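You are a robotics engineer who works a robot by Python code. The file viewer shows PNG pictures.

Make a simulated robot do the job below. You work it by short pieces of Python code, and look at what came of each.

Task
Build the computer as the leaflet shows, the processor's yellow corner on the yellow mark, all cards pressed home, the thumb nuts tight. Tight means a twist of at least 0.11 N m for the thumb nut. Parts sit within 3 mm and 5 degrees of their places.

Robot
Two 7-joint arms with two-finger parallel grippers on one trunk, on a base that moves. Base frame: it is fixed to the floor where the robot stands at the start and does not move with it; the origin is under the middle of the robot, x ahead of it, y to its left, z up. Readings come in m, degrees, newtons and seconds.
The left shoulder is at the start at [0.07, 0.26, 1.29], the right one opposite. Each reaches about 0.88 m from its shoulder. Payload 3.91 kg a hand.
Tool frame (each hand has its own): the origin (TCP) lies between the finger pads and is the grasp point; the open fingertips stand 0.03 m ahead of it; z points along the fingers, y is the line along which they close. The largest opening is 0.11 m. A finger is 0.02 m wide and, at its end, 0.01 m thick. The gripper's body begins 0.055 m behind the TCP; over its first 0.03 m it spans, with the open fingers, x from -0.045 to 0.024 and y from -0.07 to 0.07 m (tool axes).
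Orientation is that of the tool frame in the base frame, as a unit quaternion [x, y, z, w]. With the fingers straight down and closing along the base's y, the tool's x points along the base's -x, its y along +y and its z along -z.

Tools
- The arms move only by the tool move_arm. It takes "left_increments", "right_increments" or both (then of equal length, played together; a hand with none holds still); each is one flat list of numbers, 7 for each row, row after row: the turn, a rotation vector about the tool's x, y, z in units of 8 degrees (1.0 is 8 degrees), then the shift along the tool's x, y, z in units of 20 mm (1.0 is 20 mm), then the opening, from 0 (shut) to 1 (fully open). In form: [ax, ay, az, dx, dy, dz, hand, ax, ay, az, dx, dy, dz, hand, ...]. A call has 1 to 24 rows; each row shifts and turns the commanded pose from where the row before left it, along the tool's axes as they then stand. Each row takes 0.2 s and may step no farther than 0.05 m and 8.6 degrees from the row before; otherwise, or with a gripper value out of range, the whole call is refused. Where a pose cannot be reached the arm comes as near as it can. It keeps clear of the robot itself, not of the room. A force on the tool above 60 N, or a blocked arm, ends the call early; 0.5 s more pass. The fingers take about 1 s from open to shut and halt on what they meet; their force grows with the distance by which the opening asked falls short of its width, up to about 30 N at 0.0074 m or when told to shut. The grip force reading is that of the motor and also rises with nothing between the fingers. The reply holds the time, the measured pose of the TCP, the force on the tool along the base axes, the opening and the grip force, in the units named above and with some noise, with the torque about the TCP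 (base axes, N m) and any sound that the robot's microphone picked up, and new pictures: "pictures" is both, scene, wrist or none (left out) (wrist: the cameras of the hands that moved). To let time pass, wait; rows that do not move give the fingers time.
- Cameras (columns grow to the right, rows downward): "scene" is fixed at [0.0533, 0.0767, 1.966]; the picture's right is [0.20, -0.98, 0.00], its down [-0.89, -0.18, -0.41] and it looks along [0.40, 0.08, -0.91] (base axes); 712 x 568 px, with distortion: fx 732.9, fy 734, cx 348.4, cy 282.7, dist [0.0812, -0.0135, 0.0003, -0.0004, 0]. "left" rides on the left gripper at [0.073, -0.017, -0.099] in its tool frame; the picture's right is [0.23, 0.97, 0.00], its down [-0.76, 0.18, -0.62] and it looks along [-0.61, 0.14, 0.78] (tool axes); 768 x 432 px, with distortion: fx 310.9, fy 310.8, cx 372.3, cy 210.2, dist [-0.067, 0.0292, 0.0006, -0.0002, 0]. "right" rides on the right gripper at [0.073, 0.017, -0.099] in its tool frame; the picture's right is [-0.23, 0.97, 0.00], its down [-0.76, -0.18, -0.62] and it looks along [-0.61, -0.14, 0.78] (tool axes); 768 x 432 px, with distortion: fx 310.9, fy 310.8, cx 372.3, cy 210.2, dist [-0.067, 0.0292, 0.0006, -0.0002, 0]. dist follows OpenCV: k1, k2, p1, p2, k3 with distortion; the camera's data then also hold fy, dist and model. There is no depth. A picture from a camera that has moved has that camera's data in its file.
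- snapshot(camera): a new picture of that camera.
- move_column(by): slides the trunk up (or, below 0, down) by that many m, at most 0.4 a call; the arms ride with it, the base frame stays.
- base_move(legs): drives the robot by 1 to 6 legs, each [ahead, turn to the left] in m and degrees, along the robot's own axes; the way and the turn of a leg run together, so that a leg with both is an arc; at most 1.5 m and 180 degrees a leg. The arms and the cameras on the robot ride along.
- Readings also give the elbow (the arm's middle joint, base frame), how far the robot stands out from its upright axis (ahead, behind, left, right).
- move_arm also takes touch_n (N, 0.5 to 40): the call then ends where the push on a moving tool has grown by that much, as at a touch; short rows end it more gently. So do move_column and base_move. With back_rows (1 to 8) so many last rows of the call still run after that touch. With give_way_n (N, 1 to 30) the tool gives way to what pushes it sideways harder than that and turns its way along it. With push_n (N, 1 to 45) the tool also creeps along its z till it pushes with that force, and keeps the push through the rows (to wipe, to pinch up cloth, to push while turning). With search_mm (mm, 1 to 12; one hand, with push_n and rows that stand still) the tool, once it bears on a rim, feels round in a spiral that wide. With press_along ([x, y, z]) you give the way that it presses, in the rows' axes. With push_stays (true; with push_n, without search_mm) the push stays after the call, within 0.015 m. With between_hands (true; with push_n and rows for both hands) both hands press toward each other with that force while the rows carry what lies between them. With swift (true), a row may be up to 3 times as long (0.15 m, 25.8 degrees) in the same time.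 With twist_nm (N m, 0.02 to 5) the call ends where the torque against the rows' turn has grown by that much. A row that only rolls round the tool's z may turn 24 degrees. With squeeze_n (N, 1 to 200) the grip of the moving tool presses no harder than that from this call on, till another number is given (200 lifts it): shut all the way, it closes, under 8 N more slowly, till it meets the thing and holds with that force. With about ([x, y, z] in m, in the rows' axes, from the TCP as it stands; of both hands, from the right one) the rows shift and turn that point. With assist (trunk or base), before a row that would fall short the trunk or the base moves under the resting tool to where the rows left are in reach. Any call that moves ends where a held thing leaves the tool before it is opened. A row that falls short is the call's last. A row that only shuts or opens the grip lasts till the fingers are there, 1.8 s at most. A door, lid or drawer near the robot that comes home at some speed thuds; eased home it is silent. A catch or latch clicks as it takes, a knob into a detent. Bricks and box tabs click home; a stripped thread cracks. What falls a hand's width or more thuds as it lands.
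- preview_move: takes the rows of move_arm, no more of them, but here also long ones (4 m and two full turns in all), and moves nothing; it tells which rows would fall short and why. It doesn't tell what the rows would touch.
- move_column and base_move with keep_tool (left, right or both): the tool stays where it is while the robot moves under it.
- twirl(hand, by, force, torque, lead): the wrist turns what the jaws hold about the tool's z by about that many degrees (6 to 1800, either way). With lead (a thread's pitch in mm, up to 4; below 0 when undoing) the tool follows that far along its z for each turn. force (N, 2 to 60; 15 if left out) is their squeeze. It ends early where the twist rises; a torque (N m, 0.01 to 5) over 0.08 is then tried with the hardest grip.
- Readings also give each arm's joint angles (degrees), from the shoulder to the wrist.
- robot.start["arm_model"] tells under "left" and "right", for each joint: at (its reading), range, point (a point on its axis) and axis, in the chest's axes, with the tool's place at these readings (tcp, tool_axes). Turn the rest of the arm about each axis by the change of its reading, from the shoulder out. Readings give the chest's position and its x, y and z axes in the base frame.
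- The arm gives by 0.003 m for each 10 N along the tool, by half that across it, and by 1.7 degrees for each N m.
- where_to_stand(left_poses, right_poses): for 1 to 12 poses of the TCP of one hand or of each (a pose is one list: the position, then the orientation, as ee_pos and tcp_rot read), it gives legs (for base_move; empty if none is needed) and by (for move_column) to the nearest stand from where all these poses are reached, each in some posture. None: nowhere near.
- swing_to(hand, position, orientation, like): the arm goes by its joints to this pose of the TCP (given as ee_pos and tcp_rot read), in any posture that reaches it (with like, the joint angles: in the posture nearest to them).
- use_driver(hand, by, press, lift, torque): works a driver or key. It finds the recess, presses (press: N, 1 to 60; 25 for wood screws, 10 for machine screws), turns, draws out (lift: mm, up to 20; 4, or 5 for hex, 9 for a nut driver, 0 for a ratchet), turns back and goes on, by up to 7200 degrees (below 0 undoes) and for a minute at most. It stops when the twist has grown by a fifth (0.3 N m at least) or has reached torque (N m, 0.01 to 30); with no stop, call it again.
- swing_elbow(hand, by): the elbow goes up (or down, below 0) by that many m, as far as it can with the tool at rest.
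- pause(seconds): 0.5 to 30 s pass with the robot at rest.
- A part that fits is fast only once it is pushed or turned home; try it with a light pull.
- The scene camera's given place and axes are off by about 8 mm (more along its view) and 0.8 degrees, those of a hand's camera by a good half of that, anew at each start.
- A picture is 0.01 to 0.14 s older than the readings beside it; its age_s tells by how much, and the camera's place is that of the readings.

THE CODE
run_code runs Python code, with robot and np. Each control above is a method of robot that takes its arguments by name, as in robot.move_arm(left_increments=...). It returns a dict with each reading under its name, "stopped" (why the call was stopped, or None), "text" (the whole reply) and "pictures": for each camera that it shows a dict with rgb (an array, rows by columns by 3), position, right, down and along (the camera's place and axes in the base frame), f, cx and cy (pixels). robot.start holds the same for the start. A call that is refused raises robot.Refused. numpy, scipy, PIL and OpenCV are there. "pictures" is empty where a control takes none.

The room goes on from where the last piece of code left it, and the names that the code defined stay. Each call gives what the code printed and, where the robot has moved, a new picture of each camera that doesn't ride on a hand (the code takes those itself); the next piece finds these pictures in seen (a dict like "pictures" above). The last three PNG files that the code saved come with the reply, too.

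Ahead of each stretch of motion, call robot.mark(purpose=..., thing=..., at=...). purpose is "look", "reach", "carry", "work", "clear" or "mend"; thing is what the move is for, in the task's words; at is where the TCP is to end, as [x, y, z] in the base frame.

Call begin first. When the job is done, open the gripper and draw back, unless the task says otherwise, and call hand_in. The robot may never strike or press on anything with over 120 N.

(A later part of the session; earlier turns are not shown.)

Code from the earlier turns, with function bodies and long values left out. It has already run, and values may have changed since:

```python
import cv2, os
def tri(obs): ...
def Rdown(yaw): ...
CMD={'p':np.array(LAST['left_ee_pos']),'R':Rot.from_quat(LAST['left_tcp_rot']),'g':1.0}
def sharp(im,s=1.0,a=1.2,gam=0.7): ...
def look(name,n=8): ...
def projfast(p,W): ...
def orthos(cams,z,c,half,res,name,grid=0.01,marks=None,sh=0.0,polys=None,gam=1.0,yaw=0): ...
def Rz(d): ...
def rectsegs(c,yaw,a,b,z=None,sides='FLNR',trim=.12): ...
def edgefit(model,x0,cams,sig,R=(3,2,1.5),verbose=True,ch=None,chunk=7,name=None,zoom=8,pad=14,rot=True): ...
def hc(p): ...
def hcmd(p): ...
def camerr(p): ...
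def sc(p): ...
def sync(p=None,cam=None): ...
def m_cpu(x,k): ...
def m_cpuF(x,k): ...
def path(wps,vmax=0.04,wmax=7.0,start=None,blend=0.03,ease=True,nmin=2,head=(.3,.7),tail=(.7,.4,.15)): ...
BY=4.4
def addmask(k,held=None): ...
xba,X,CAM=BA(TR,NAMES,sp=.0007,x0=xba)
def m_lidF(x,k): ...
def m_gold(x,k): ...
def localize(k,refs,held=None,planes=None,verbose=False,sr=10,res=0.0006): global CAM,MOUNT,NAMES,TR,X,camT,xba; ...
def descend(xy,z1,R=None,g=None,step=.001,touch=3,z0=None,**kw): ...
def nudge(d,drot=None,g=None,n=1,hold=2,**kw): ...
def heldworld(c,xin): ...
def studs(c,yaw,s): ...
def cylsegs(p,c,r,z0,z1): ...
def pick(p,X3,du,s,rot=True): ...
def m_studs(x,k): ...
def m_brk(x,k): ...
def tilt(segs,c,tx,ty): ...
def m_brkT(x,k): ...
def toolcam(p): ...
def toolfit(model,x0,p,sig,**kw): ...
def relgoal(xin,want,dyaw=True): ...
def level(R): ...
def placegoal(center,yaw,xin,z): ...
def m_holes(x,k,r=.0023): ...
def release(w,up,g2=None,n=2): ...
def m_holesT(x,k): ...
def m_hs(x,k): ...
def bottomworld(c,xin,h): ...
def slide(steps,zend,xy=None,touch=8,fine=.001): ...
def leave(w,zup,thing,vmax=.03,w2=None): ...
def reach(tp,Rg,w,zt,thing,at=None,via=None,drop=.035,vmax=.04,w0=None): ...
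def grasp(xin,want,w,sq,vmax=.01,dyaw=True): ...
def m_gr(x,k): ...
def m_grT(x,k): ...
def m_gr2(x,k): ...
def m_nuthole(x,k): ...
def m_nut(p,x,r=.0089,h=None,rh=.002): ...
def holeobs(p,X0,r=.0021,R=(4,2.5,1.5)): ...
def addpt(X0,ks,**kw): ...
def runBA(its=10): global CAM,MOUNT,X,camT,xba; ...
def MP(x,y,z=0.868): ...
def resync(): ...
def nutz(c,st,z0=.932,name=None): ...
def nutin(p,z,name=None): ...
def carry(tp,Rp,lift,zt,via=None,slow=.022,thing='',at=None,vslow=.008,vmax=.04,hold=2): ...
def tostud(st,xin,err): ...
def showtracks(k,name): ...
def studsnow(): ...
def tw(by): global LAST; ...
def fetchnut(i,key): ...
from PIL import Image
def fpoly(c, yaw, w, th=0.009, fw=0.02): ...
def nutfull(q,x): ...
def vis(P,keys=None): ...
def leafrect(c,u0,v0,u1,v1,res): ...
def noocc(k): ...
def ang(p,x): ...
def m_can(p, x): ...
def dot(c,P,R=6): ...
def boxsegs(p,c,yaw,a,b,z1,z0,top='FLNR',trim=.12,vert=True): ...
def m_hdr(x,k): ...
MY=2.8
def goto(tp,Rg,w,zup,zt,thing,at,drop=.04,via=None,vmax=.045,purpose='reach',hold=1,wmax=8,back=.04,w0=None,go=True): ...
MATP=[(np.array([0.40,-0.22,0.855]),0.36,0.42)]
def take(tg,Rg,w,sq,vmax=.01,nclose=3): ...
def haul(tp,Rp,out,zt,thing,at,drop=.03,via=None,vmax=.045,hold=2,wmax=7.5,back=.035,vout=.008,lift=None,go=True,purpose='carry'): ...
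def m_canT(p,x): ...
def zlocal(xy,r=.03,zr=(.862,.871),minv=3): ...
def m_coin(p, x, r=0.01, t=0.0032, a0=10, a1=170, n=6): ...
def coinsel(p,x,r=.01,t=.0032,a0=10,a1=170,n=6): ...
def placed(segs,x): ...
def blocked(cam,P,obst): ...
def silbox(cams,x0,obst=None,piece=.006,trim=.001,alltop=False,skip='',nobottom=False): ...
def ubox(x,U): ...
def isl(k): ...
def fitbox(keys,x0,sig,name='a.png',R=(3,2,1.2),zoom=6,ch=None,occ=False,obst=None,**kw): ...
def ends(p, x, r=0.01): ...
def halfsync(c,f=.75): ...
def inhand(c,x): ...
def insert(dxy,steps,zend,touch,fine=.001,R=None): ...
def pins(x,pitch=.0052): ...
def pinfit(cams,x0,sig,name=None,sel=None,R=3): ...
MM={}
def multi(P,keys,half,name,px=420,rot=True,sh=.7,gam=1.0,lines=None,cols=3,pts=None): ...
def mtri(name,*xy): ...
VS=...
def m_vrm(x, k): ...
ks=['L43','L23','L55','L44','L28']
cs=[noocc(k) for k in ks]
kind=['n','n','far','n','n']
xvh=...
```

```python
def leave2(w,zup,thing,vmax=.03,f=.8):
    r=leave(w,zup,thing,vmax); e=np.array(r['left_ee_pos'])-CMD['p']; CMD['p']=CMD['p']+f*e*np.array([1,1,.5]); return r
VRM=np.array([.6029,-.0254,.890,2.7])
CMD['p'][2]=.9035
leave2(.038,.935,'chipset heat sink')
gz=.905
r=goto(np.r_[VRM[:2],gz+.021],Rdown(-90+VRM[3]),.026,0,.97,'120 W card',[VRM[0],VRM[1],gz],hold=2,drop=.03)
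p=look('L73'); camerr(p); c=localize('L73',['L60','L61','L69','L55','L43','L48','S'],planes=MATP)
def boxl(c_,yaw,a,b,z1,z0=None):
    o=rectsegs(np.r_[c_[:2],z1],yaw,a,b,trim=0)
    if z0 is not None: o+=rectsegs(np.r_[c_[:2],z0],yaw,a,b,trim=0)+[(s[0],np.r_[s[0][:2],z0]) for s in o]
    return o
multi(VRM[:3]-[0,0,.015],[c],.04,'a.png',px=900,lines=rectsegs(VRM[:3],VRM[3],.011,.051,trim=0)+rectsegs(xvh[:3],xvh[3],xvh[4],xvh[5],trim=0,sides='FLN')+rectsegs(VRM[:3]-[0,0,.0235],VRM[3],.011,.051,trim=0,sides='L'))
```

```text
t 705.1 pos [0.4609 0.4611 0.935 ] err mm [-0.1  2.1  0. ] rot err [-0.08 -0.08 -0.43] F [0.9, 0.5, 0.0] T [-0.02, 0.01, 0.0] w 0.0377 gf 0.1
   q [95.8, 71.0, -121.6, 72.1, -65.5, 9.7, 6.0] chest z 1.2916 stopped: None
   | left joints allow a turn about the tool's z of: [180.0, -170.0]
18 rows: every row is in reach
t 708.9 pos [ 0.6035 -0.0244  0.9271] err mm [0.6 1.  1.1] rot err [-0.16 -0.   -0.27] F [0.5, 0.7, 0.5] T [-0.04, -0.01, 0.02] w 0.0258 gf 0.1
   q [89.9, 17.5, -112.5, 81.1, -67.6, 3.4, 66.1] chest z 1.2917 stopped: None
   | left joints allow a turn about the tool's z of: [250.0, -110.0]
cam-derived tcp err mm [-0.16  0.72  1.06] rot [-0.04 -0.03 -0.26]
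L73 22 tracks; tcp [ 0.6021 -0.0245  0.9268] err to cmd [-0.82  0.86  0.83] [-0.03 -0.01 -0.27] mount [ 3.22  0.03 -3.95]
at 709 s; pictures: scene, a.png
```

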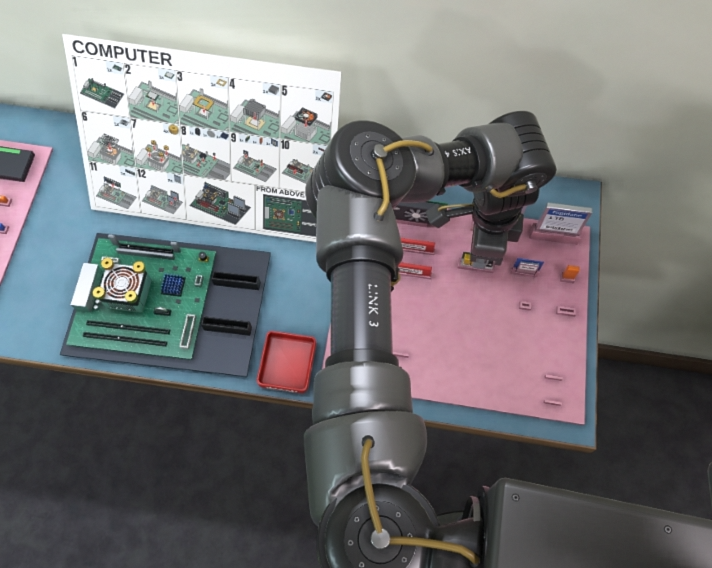

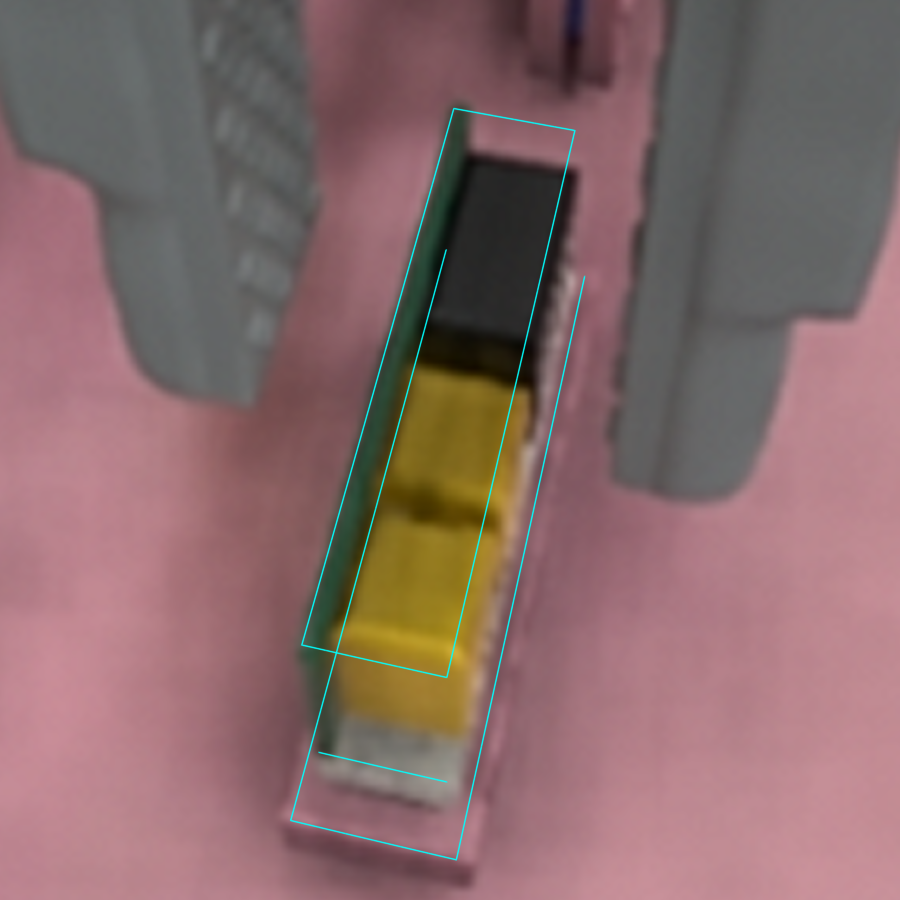

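```python
halfsync(c,.8); VRM[0]=.6023
r=take(np.r_[VRM[:2],.905],Rdown(-90+VRM[3]),.023,30)
p=look('L74'); VH=((-.028,.028),(-.008,.008),(.012,.053))
c=localize('L74',['L73','L60','L61','L43'],planes=MATP,held=VH); XIN=inhand(c,VRM); print(XIN)
multi(VRM[:3]-[0,0,.015],[c],.04,'a.png',px=900,lines=rectsegs(VRM[:3],VRM[3],.012,.051,trim=0)+rectsegs(VRM[:3]-[0,0,.0235],VRM[3],.012,.052,trim=0,sides='L'))
```

```text
shift [-0.66  0.69  0.66]
7 rows: every row is in reach
t 711.2 pos [ 0.6021 -0.0275  0.9037] err mm [-0.2 -2.1 -1.3] rot err [-0.16 -0.   -0.27] F [1.1, 0.8, 0.2] T [0.02, -0.01, 0.04] w 0.011 gf 30.1
   q [87.7, 16.3, -114.4, 78.7, -64.9, 2.6, 65.3] chest z 1.2958 stopped: None
   | left joints allow a turn about the tool's z of: [250.0, -110.0]
L74 41 tracks; tcp [ 0.6019 -0.0274  0.9036] err to cmd [-0.42 -1.96 -1.35] [ 0.09 -0.02 -0.24] mount [ 3.22  0.05 -4.  ]
[ 0.0005  0.0019 -0.0136  0.2391]
at 711 s; pictures: scene, a.png
```

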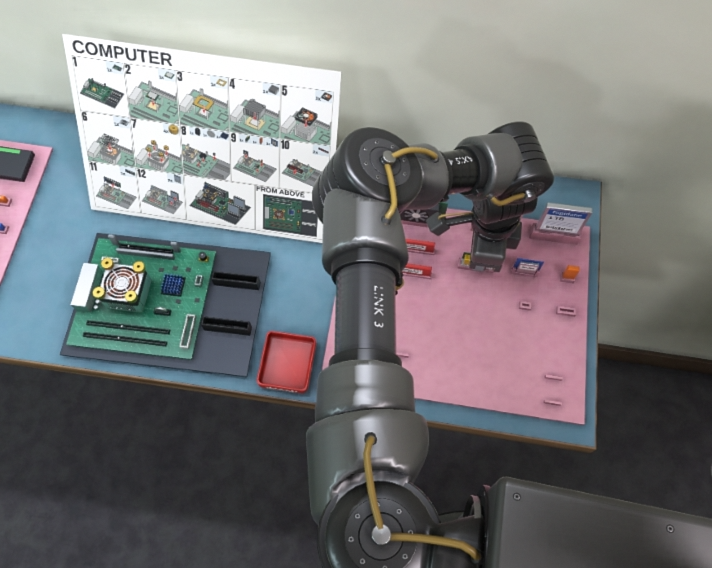

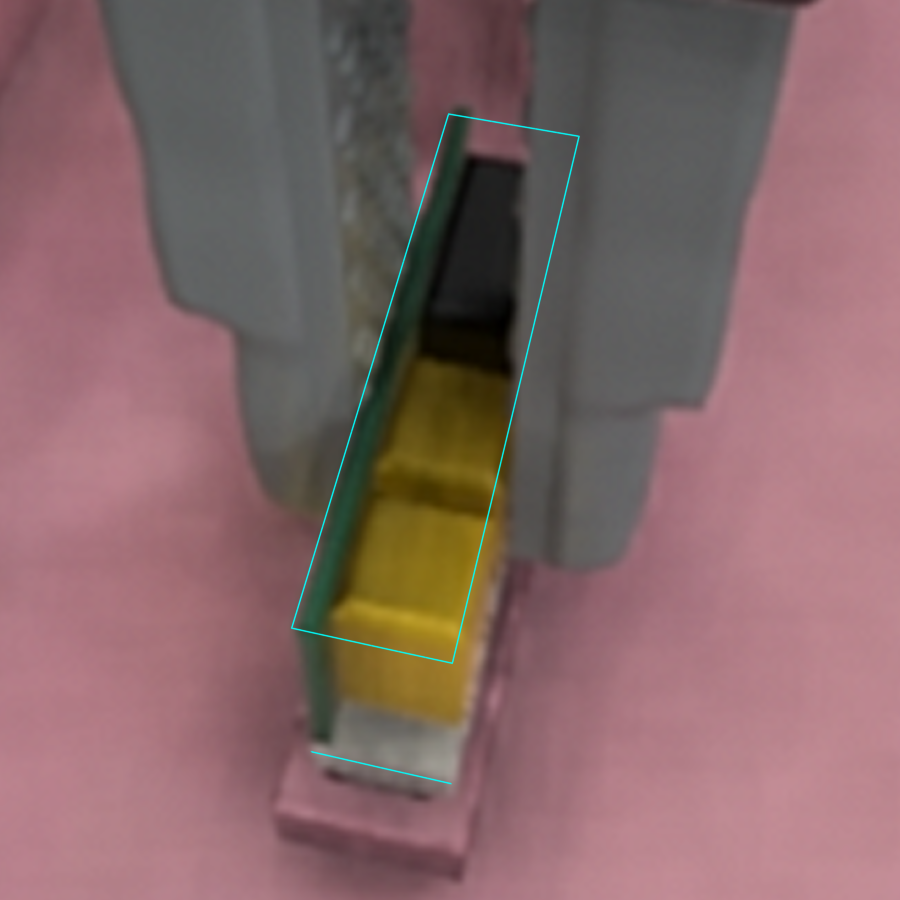

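```python
XIN[0]=0; XIN[3]=0
tp,Rp=placegoal(VS,BY-90,XIN,VS[2]+.036-XIN[2]+.006); print(tp)
p0=CMD['p'].copy()
r=haul(tp,Rp,.011,.975,'120 W card',[tp[0],tp[1],.9177],drop=.025)
p=look('L75'); camerr(p); Image.fromarray(p['rgb']).save('a.png')
c=localize('L75',['L62','L63','L71','L59','L54','L42','L3'],held=VH); print(heldworld(c,XIN),VS)
hw,hy=heldworld(c,XIN)
multi(VS[:3]+[0,0,.015],[c],.05,'b.png',px=1000,gam=.8,lines=rectsegs(hw,hy,.012,.051,trim=0)+rectsegs(hw-[0,0,.0235],hy,.012,.052,trim=0,sides='L')+rectsegs(VS[:3],VS[3],VS[4],VS[5],trim=0))
```

```text
[0.3869 0.4101 0.9307]
24 rows: every row is in reach
t 716.3 pos [0.3868 0.4071 0.9303] err mm [-0.1 -3.  -0.4] rot err [ 0.12 -0.11 -0.04] F [0.3, 0.6, -0.1] T [-0.02, -0.01, -0.01] w 0.011 gf 30.0
   q [102.5, 82.4, -126.8, 97.5, -65.5, -1.6, -72.1] chest z 1.2959 stopped: None
   | left joints allow a turn about the tool's z of: [100.0, -240.0]
cam-derived tcp err mm [-0.14 -1.78 -0.79] rot [ 0.18 -0.2  -0.1 ]
L75 21 tracks; tcp [0.3862 0.4079 0.9299] err to cmd [-0.67 -2.18 -0.79] [ 0.14 -0.2  -0.14] mount [ 3.25  0.09 -4.06]
(array([0.3882, 0.4081, 0.9162]), np.float64(-85.73661694334045)) [0.3888 0.4102 0.875  4.3853 0.0563 0.0142 0.8683]
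at 716 s; pictures: scene, a.png, b.png
```

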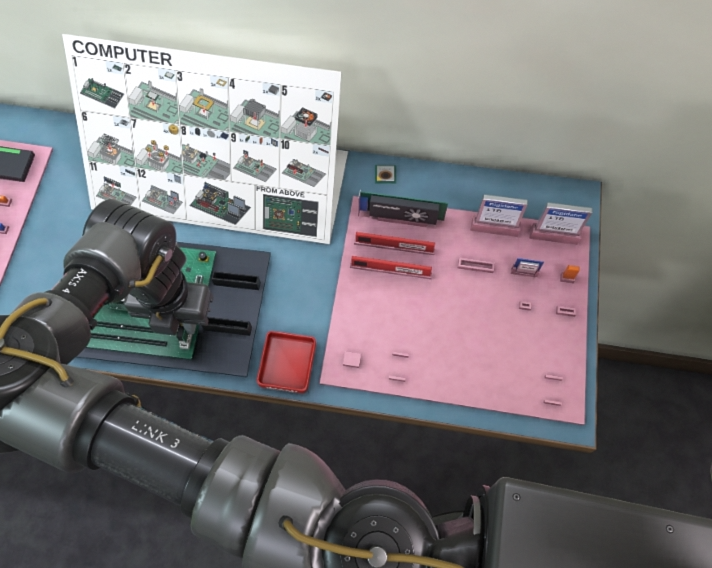

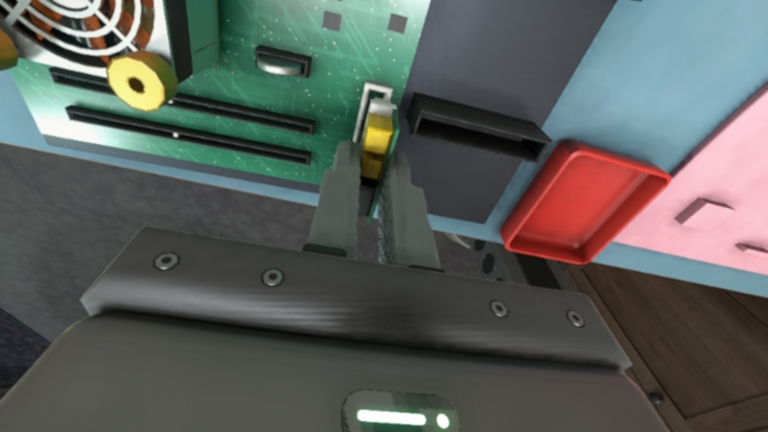

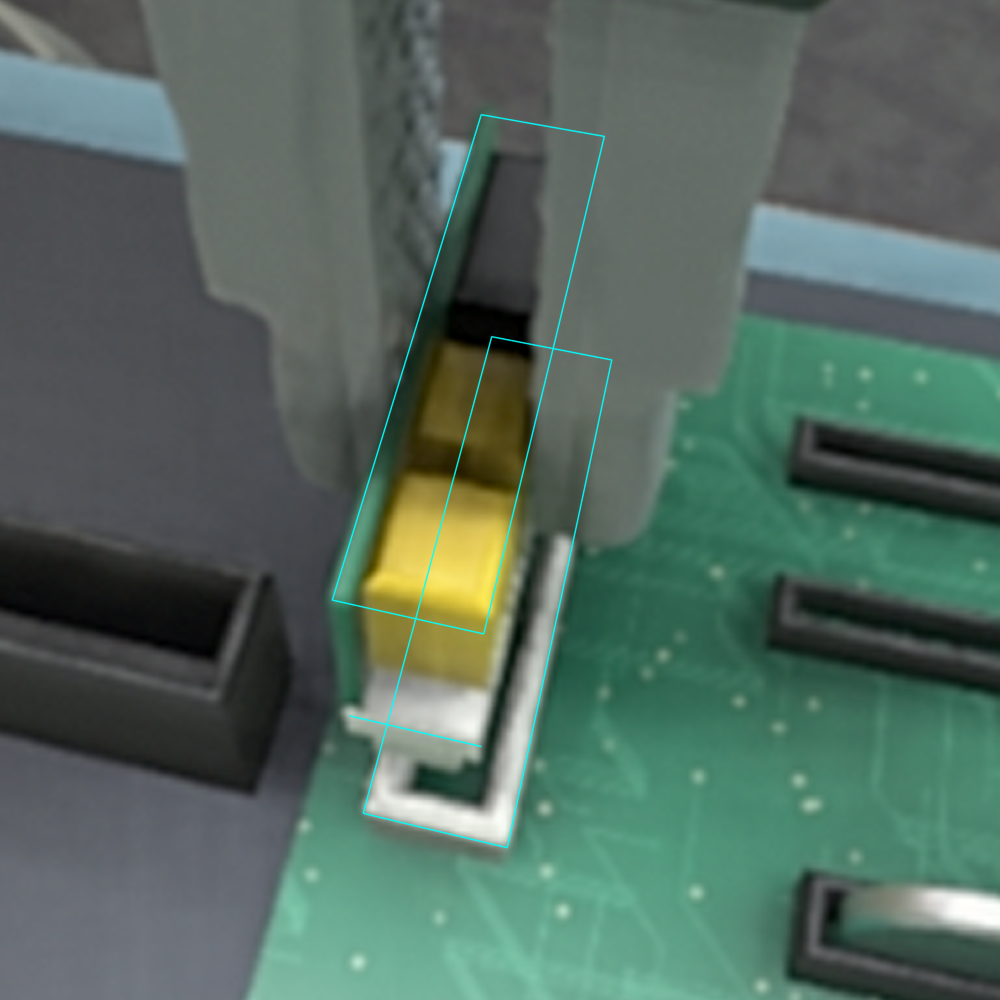

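```python
sync(p,cam=c)
r=insert([.0005,.0019],[.0006,.0014,.002,.002,.0018,.0016,.0014,.0012],.902,24,R=Rdown(-180+BY))
p=look('L76'); c=localize('L76',['L75','L62','L59'],held=VH); hw,hy=heldworld(c,XIN); print(hw,hy,VS)
multi(VS[:3]+[0,0,.015],[c],.05,'b.png',px=1000,gam=.8,lines=rectsegs(hw,hy,.012,.051,trim=0)+rectsegs(hw-[0,0,.0235],hy,.012,.052,trim=0,sides='L')+rectsegs(VS[:3],VS[3],VS[4],VS[5],trim=0))
```

```text
sync shift mm [-0.67 -2.18 -0.79] [ 0.14 -0.2  -0.14]
23 rows
t 721.0 pos [0.3871 0.4105 0.9183] err mm [ 0.4  0.7 15.4] rot err [-0.11 -0.    0.07] F [1.4, -1.9, 1.0] T [-0.05, 0.05, -0.01] w 0.0109 gf 30.1
   q [99.2, 81.8, -125.3, 95.8, -63.7, -1.1, -73.0] chest z 1.2938 stopped: stopped in row 21 (left hand): the force on the tool changed by as much as was asked; the commanded pose now lies on the row's line, as far along as the tool got
   | left joints allow a turn about the tool's z of: [100.0, -240.0]
   | heard: snap
   | stopped in row 21 (left hand): the force on the tool changed by as much as was asked; the commanded pose now lies on the row's line, as far along as the tool got
L76 41 tracks; tcp [0.3869 0.4104 0.9171] err to cmd [ 0.24  0.63 -1.16] [-0.11 -0.08 -0.07] mount [ 3.27  0.06 -4.03]
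[0.3889 0.4105 0.9035] -85.67351594823644 [0.3888 0.4102 0.875  4.3853 0.0563 0.0142 0.8683]
at 721 s; pictures: scene, b.png
```

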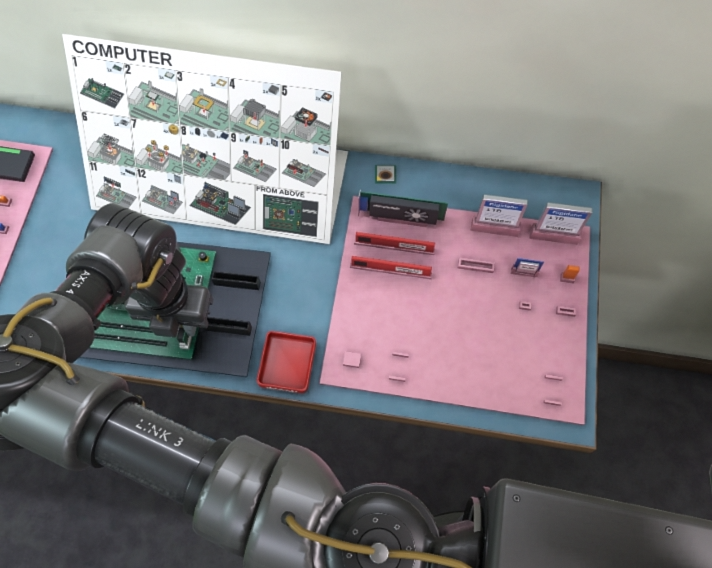

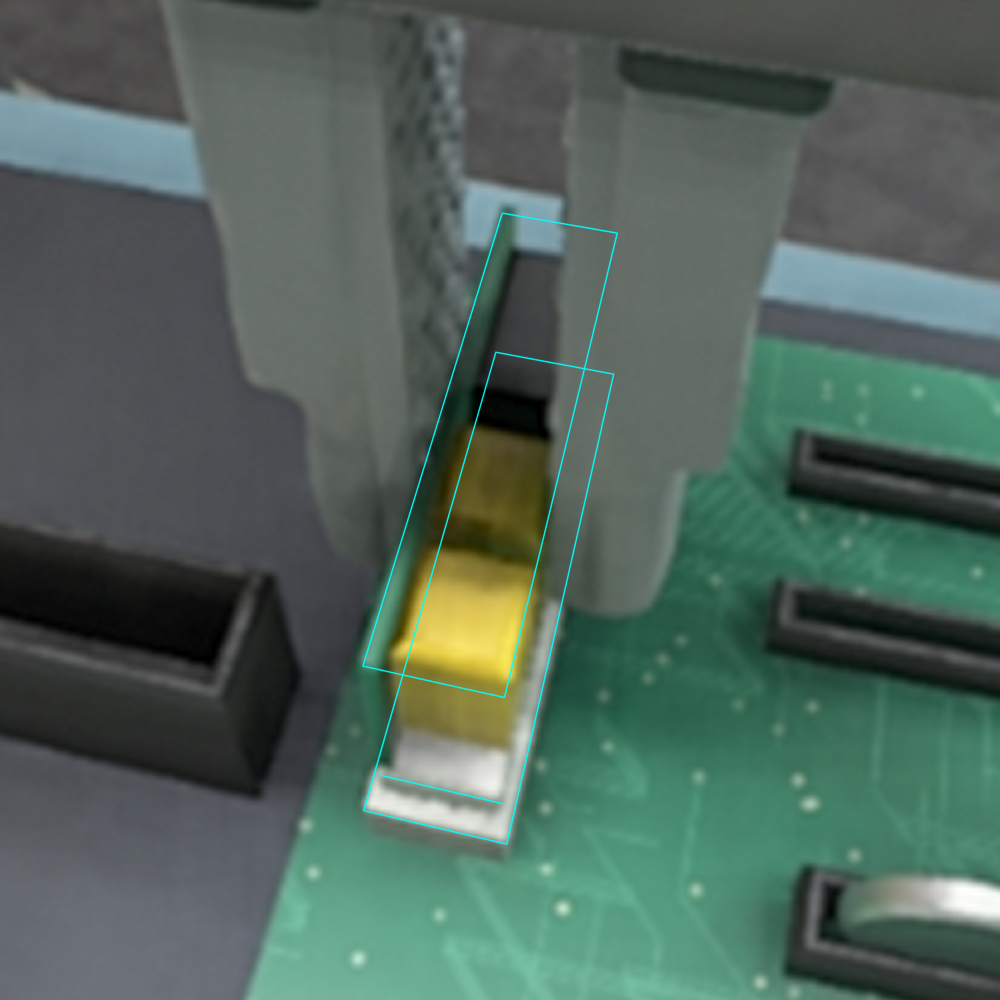

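```python
print(vis((.61,-.175,.875))); print(vis((.478,.417,.873)))
multi((.61,-.175,.872),['L64','L65','L69','L55','L32','S'],.028,'a.png',gam=.8)
multi((.478,.417,.872),['L62','L71','L66','L59','L3','L42'],.018,'b.png',gam=.8)
```

```text
[('L65', 0.53, [-0.49, 0.44, 0.75]), ('L64', 0.58, [-0.46, 0.42, 0.78]), ('L55', 0.76, [0.43, 0.55, 0.72]), ('L32', 0.87, [-0.8, 0.3, 0.51]), ('S', 1.72, [-0.45, 0.19, 0.87]), ('L1', 1.8, [-0.27, 0.61, 0.75])]
[('L63', 0.51, [0.11, 0.51, 0.85]), ('L62', 0.53, [0.09, 0.49, 0.87]), ('L72', 0.59, [-0.22, 0.64, 0.74]), ('L71', 0.6, [-0.22, 0.62, 0.75]), ('L42', 0.68, [0.04, 0.47, 0.88]), ('L59', 0.73, [0.21, 0.54, 0.81]), ('L58', 0.8, [-0.16, 0.63, 0.76]), ('L54', 0.82, [-0.04, 0.7, 0.72]), ('L57', 0.82, [-0.16, 0.62, 0.77]), ('L19', 0.87, [-0.25, 0.67, 0.7]), ('L30', 0.88, [-0.26, 0.66, 0.71]), ('L11', 0.9, [-0.24, 0.64, 0.73]), ('L36', 0.9, [-0.25, 0.65, 0.72]), ('L3', 1.22, [-0.37, 0.06, 0.93]), ('L0', 1.37, [-0.12, -0.12, 0.99]), ('L1', 1.57, [-0.04, -0.51, 0.86]), ('S', 1.68, [-0.35, -0.29, 0.89])]
at 721 s; pictures: a.png, b.png
```

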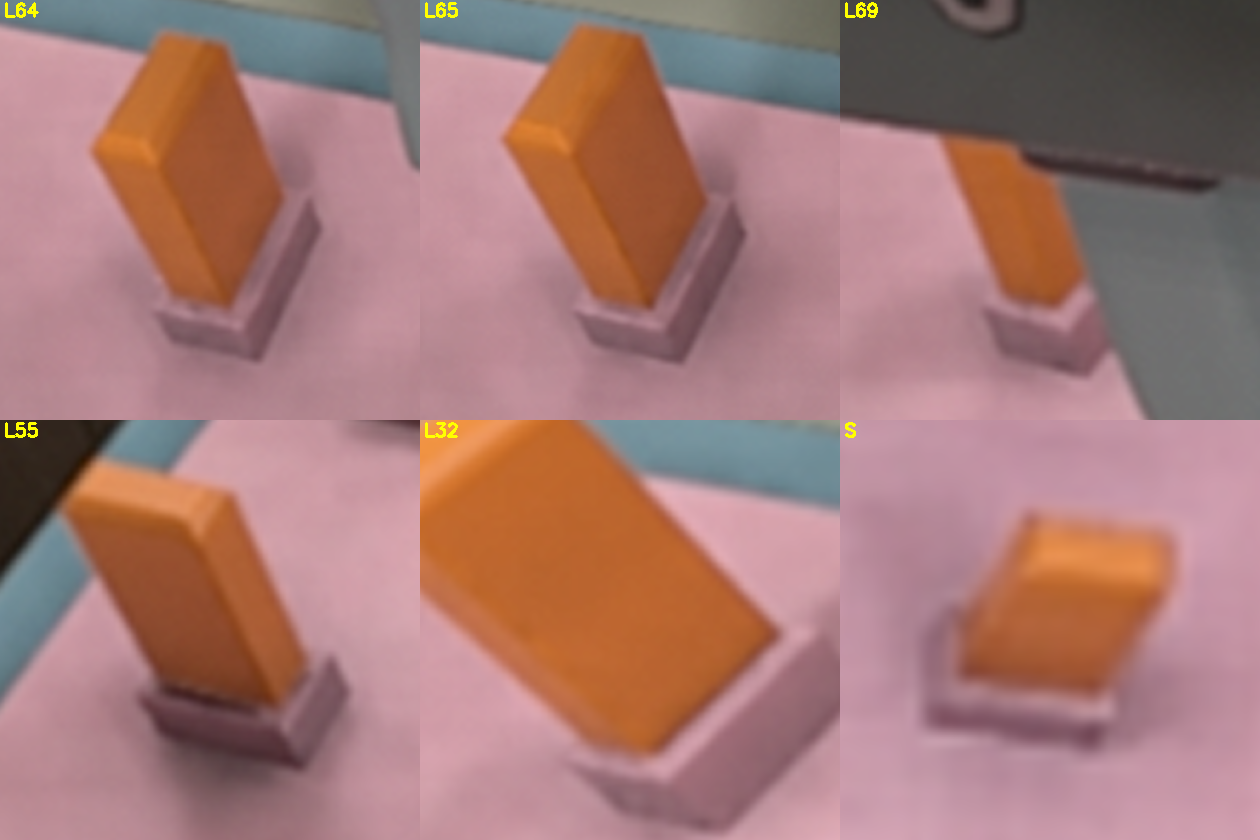

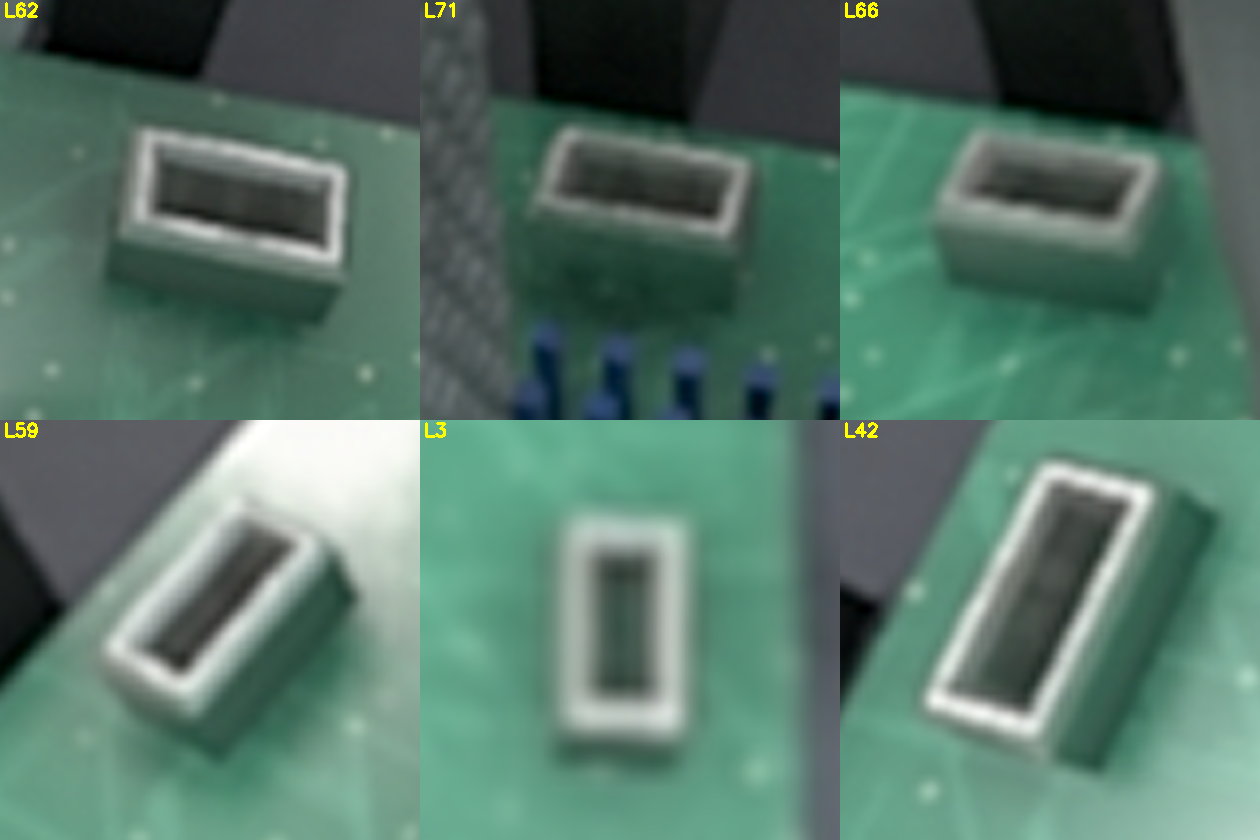

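```python
US=fitbox(['L62','L63','L71','L66','L59','L3','L42'],[.478,.4165,.877,BY,.018,.0105,.868],[.002,.002,.002,.3,.002,.002,.001],zoom=4,ch=[1,0,0],name='b.png',R=(2.5,1.5,1.2),alltop=True,nobottom=True)
def m_box(cams,x0,vert=True):
    SG=silbox(cams,x0,[],trim=.0015)
    if vert:
        for p_,o in zip(cams,SG):
            d=Rz(-x0[3]).apply(p_['position']-np.r_[x0[:2],0]); V={(ax,s):s*d[ax]>x0[4+ax]/2 for ax in (0,1) for s in (1,-1)}
            for sx in (1,-1):
                for sy in (1,-1):
                    if V[(0,sx)]!=V[(1,sy)]: o.append((np.array([sx,sy,.08]),np.array([sx,sy,.9])))
    return lambda x,k:[(ubox(x,A),ubox(x,B)) for A,B in SG[k]]
cs=[noocc(k) for k in ('L64','L65','L55','L32')]; x0=[.610,-.177,.888,MY,.008,.017,.8635]
multi((.61,-.175,.872),['L64','L55','S'],.028,'c.png',gam=.8)
B1=mtri('c.png',(160,163),(655,73),(1030,170)); B2=mtri('c.png',(236,303),(725,243),(962,253))
x0=[B1[0]+.004,B1[1]-.0085,B1[2],MY,.008,.017,B2[2]]
ORG=edgefit(m_box(cs,x0),x0,cs,[.002,.002,.002,.5,.002,.002,.002],R=(4,2.5,1.2),name='a.png',zoom=5,ch=[.5,0,-1.])
```

```text
fit [0.4766 0.4162 0.8771 4.3869 0.0164 0.0095 0.868 ] sd [0.     0.0001 0.0002 0.2531 0.0001 0.0001 0.001 ] n 52 med px 0.12
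[ 0.6045 -0.1671  0.8943] [[-1.7, -0.9], [0.3, 0.2], [-0.0, -0.5]]
[ 0.6056 -0.167   0.8633] [[1.5, -0.7], [0.3, 0.3], [0.2, 0.4]]
fit [ 0.6095 -0.175   0.8957  2.6631  0.008   0.0176  0.8638] sd [0.     0.     0.0001 0.3012 0.0001 0.0001 0.0001] n 70 med px 0.14
at 721 s; pictures: b.png, c.png, a.png
```

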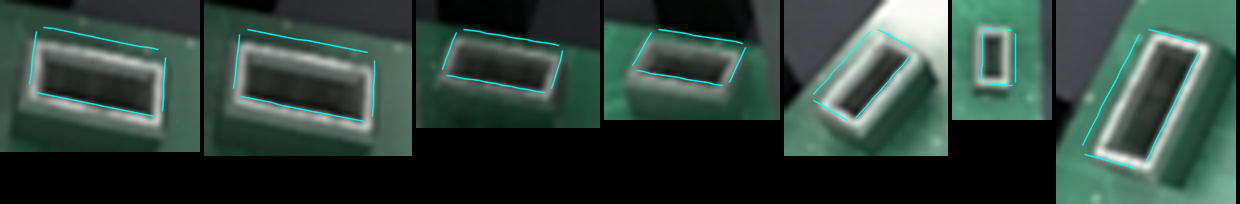

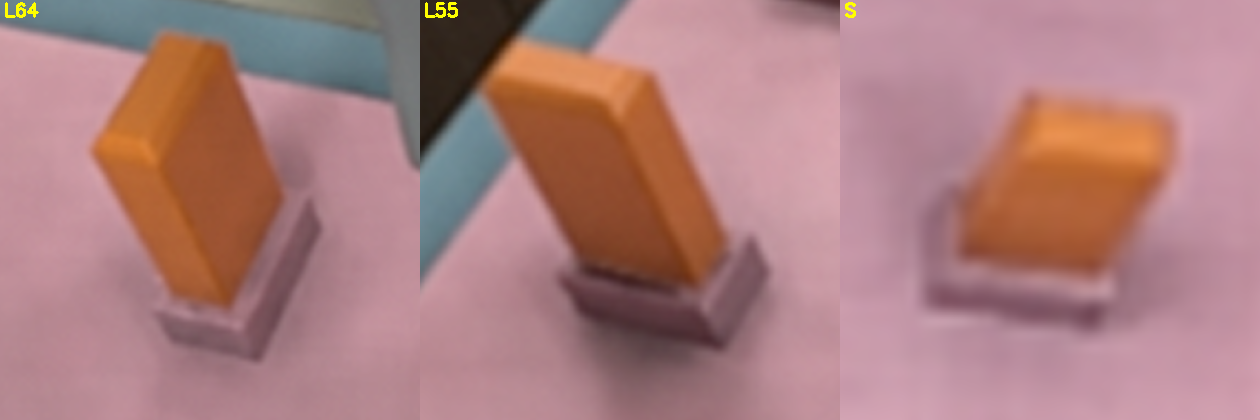

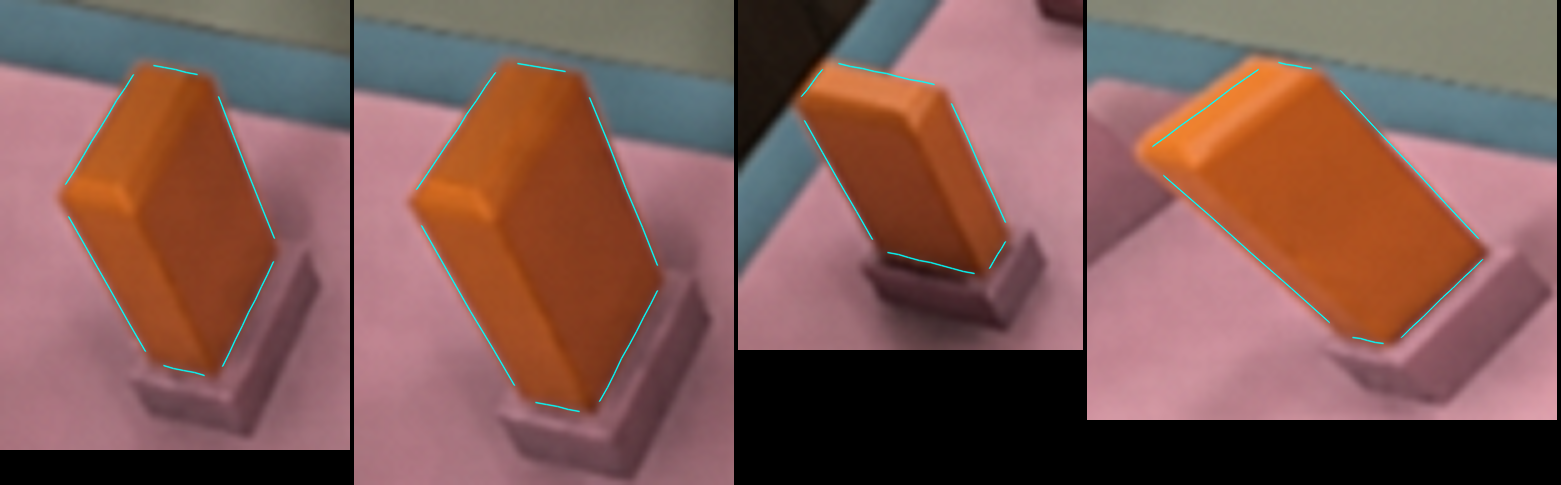

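```python
orthos([noocc(k) for k in ('L62','L63','L71','L66','L59','L3','L42','L0')],.8765,(.477,.417),(.014,.011),.00006,'c.png',grid=.005,marks=[(.477,.417)],sh=.5,polys=[[s[0] for s in rectsegs((.477,.417,0),BY,.018,.0105,trim=0)]])
```

```text
at 721 s; pictures: c.png
```

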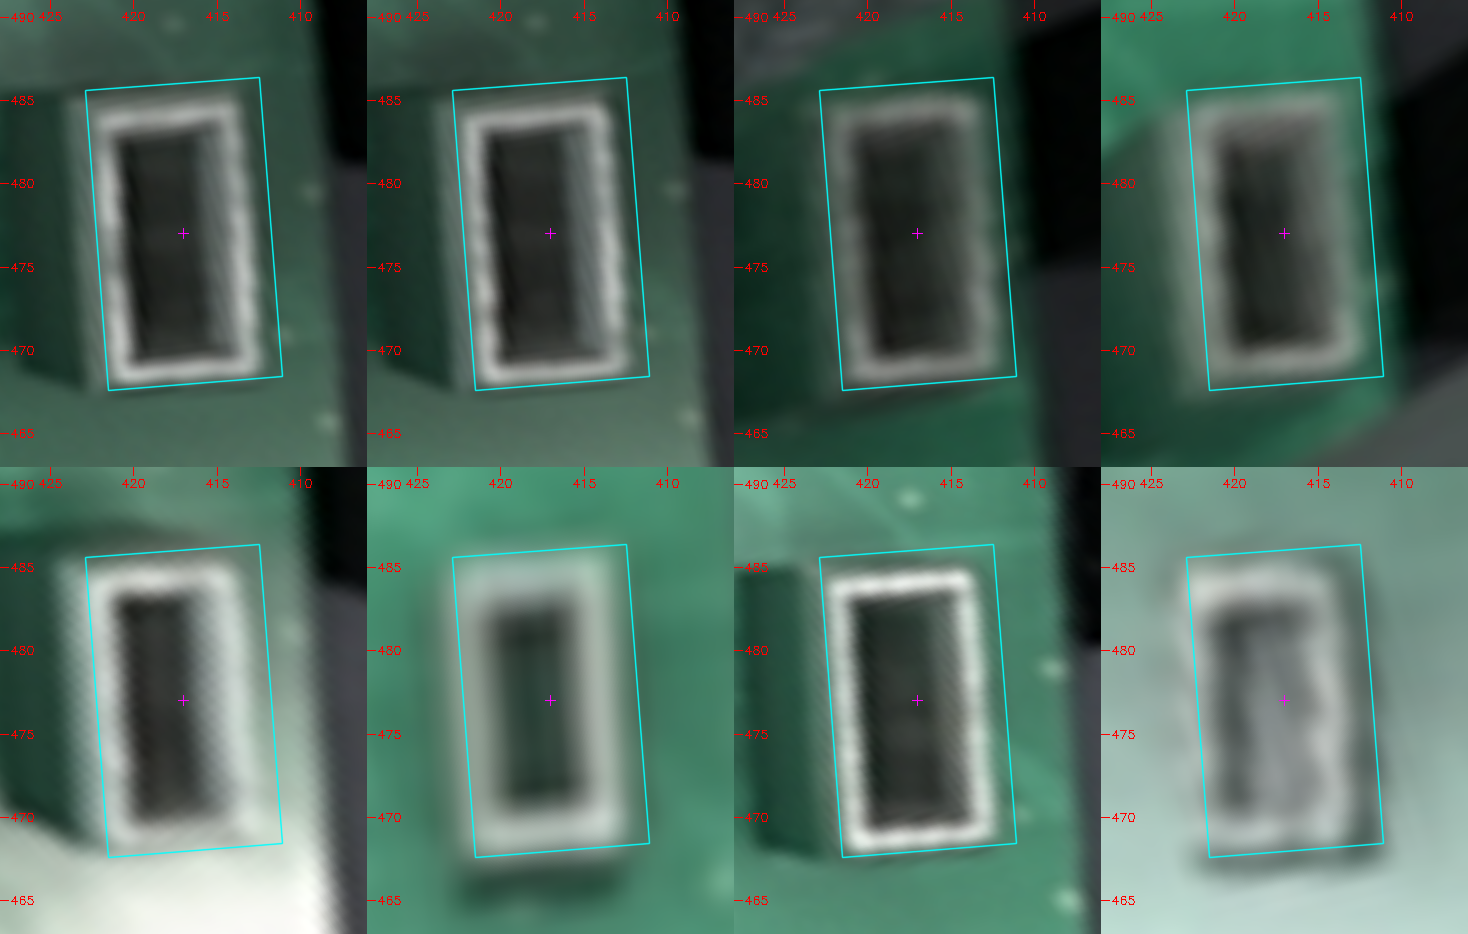

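```python
US=np.array([.4766,.4175,.877])
CMD['p'][2]=.9178
leave2(.021,.945,'120 W card')
gz=.910
r=goto(np.r_[ORG[:2],gz+.021],Rdown(-90+MY),.022,0,.975,'orange module',[ORG[0],ORG[1],gz],hold=2,drop=.03)
p=look('L77'); camerr(p); c=localize('L77',['L64','L65','L60','L69','L55','S'],planes=MATP)
cs=[noocc(c)]; x=edgefit(m_box(cs,ORG),ORG,cs,[.002,.002,1e-5,.3,1e-5,1e-5,1e-5],R=(4,2.5,1.2),name='a.png',zoom=9,ch=[.5,0,-1.],pad=25); print(x-ORG, x[:3]-c['tcp'])
```

```text
t 722.4 pos [0.3851 0.4104 0.945 ] err mm [-1.6  0.6  0. ] rot err [0.   0.   0.07] F [-0.3, 0.4, 0.6] T [-0.02, 0.0, 0.0] w 0.021 gf 0.2
   q [102.5, 83.6, -122.5, 97.9, -69.9, -1.3, -72.7] chest z 1.294 stopped: None
   | left joints allow a turn about the tool's z of: [100.0, -240.0]
20 rows: every row is in reach
t 726.5 pos [ 0.6115 -0.1759  0.9298] err mm [ 2.  -0.9 -1.2] rot err [ 0.08  0.08 -0.05] F [-0.3, -0.4, -0.7] T [-0.01, -0.01, 0.01] w 0.021 gf 0.0
   q [88.9, -5.4, -115.3, 61.6, -67.1, 10.7, 71.3] chest z 1.2988 stopped: None
   | left joints allow a turn about the tool's z of: [260.0, -110.0]
cam-derived tcp err mm [ 0.83 -1.61 -1.86] rot [ 0.18  0.1  -0.17]
L77 18 tracks; tcp [ 0.6107 -0.1766  0.9293] err to cmd [ 1.19 -1.58 -1.66] [ 0.18  0.09 -0.17] mount [ 3.27  0.06 -4.06]
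fit [ 0.609  -0.1752  0.8957  2.5934  0.008   0.0176  0.8638] sd [0.0001 0.0001 0.     0.2447 0.     0.     0.    ] n 16 med px 0.12
[-0.0005 -0.0002 -0.     -0.0697  0.     -0.      0.    ] [-0.0017  0.0014 -0.0337]
at 727 s; pictures: scene, a.png
```

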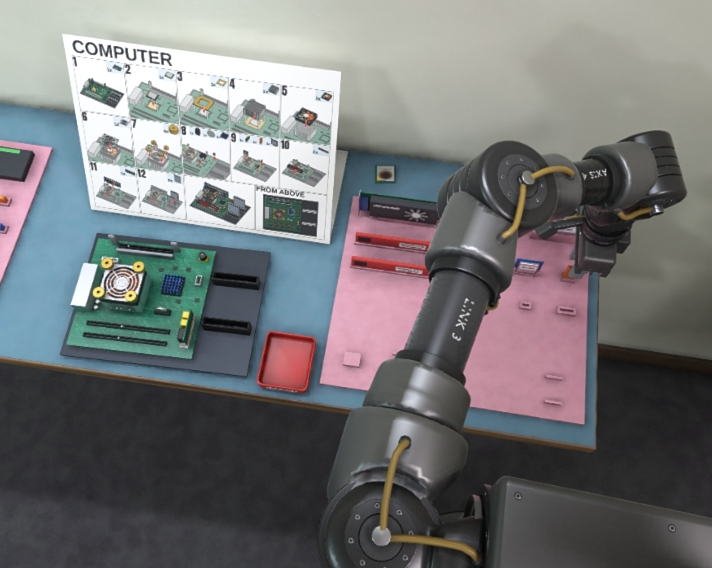

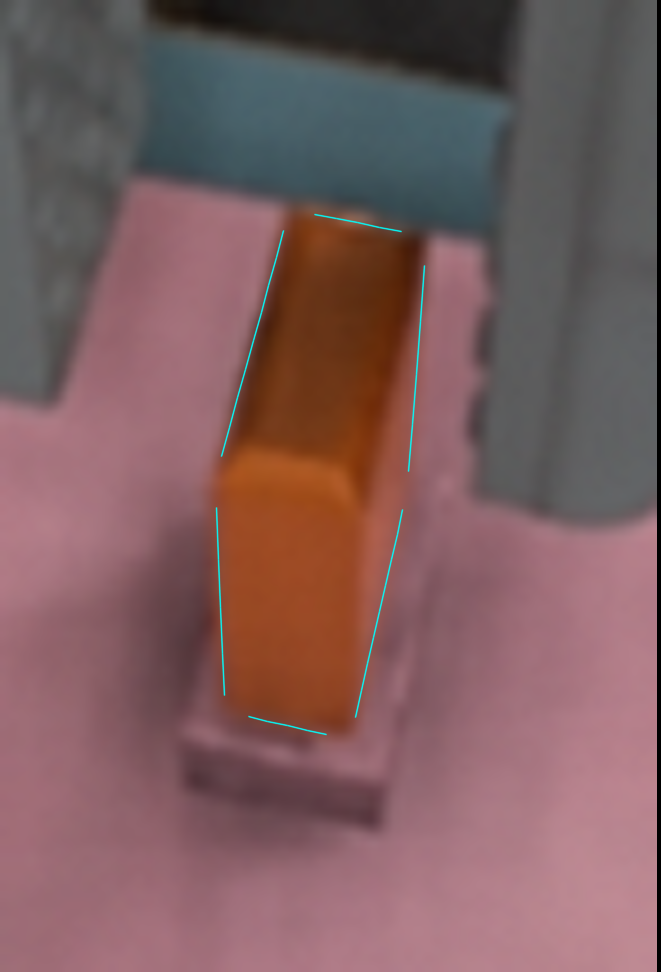

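```python
halfsync(c,.75); OG=x.copy()
r=take(np.r_[OG[:2],.910],Rdown(-90+2.7),.019,30)
p=look('L78'); OH=((-.011,.011),(-.006,.006),(.012,.058))
c=localize('L78',['L77','L64','L65'],planes=MATP,held=OH); XIN=inhand(c,OG[:4]); print(XIN)
multi(OG[:3]-[0,0,.018],[c],.03,'a.png',px=900,lines=boxl(OG,OG[3],.008,.0176,OG[2],OG[6]))
```

```text
shift [ 0.89 -1.19 -1.25]
7 rows: every row is in reach
t 728.5 pos [ 0.6098 -0.1753  0.9089] err mm [ 0.8 -0.1 -1.1] rot err [-0.41  0.07  0.05] F [-1.8, -0.5, 0.5] T [-0.01, 0.02, -0.02] w 0.0073 gf 30.5
   q [87.6, -4.9, -115.4, 61.4, -66.1, 9.8, 70.9] chest z 1.2905 stopped: None
   | left joints allow a turn about the tool's z of: [260.0, -110.0]
L78 21 tracks; tcp [ 0.6097 -0.1747  0.9086] err to cmd [ 0.7   0.51 -1.4 ] [-0.29  0.07 -0.08] mount [ 3.26  0.06 -4.03]
[-0.0007 -0.0004 -0.0129 -0.025 ]
at 729 s; pictures: scene, a.png
```

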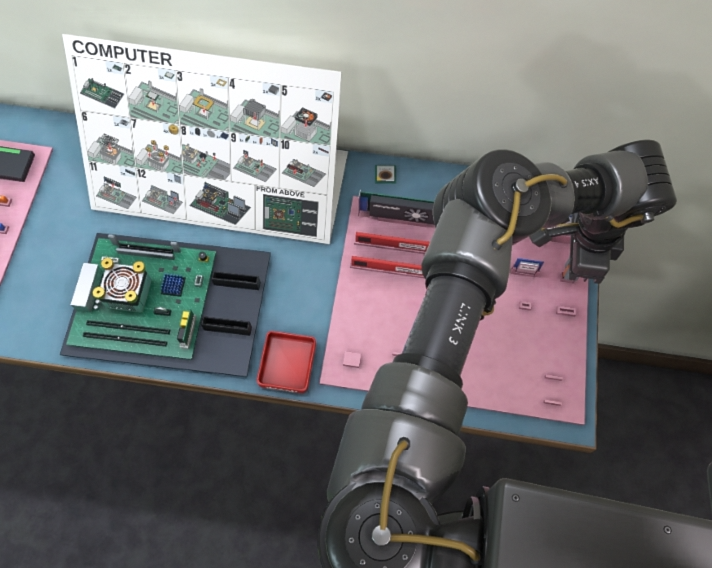

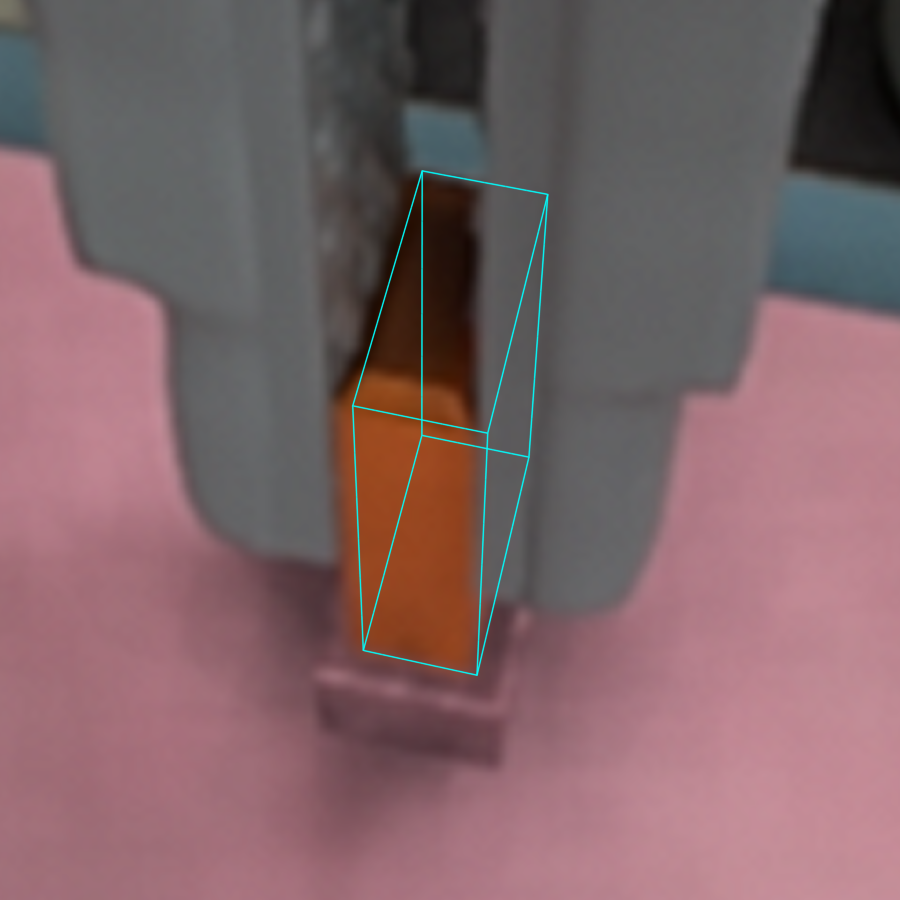

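```python
XIN[0]=0; XIN[3]=0
tp,Rp=placegoal(US,BY-90,XIN,US[2]+.042-XIN[2]+.005); print(tp)
r=haul(tp,Rp,.012,.98,'orange module',[tp[0],tp[1],.923],drop=.025)
p=look('L79'); camerr(p); Image.fromarray(p['rgb']).save('a.png')
c=localize('L79',['L62','L63','L75','L59','L54','L42','L3'],held=OH); hw,hy=heldworld(c,XIN); print(hw,hy,US)
multi(US[:3]+[0,0,.015],[c],.032,'b.png',px=1000,gam=.8,lines=boxl(hw,hy,.008,.0176,hw[2],hw[2]-.032)[:8]+rectsegs(hw-[0,0,.042],hy,.0045,.012,trim=0,sides='L')+rectsegs(US[:3],BY,.015,.0077,trim=0))
```

```text
[0.477  0.4175 0.9369]
24 rows: every row is in reach
t 733.6 pos [0.4767 0.418  0.9354] err mm [-0.3  0.5 -1.5] rot err [-0.12  0.11  0.19] F [0.4, 0.4, 0.3] T [0.0, 0.02, -0.03] w 0.0073 gf 30.1
   q [99.2, 68.6, -124.8, 79.3, -64.7, 8.2, -74.7] chest z 1.2852 stopped: None
   | left joints allow a turn about the tool's z of: [100.0, -250.0]
cam-derived tcp err mm [-0.49  0.24 -2.71] rot [-0.14 -0.1   0.03]
L79 32 tracks; tcp [0.4766 0.4178 0.9345] err to cmd [-0.44  0.22 -2.43] [-0.14 -0.1   0.01] mount [ 3.3   0.07 -4.12]
[0.4762 0.4177 0.9216] -85.59269528128354 [0.4766 0.4175 0.877 ]
at 734 s; pictures: scene, a.png, b.png
```

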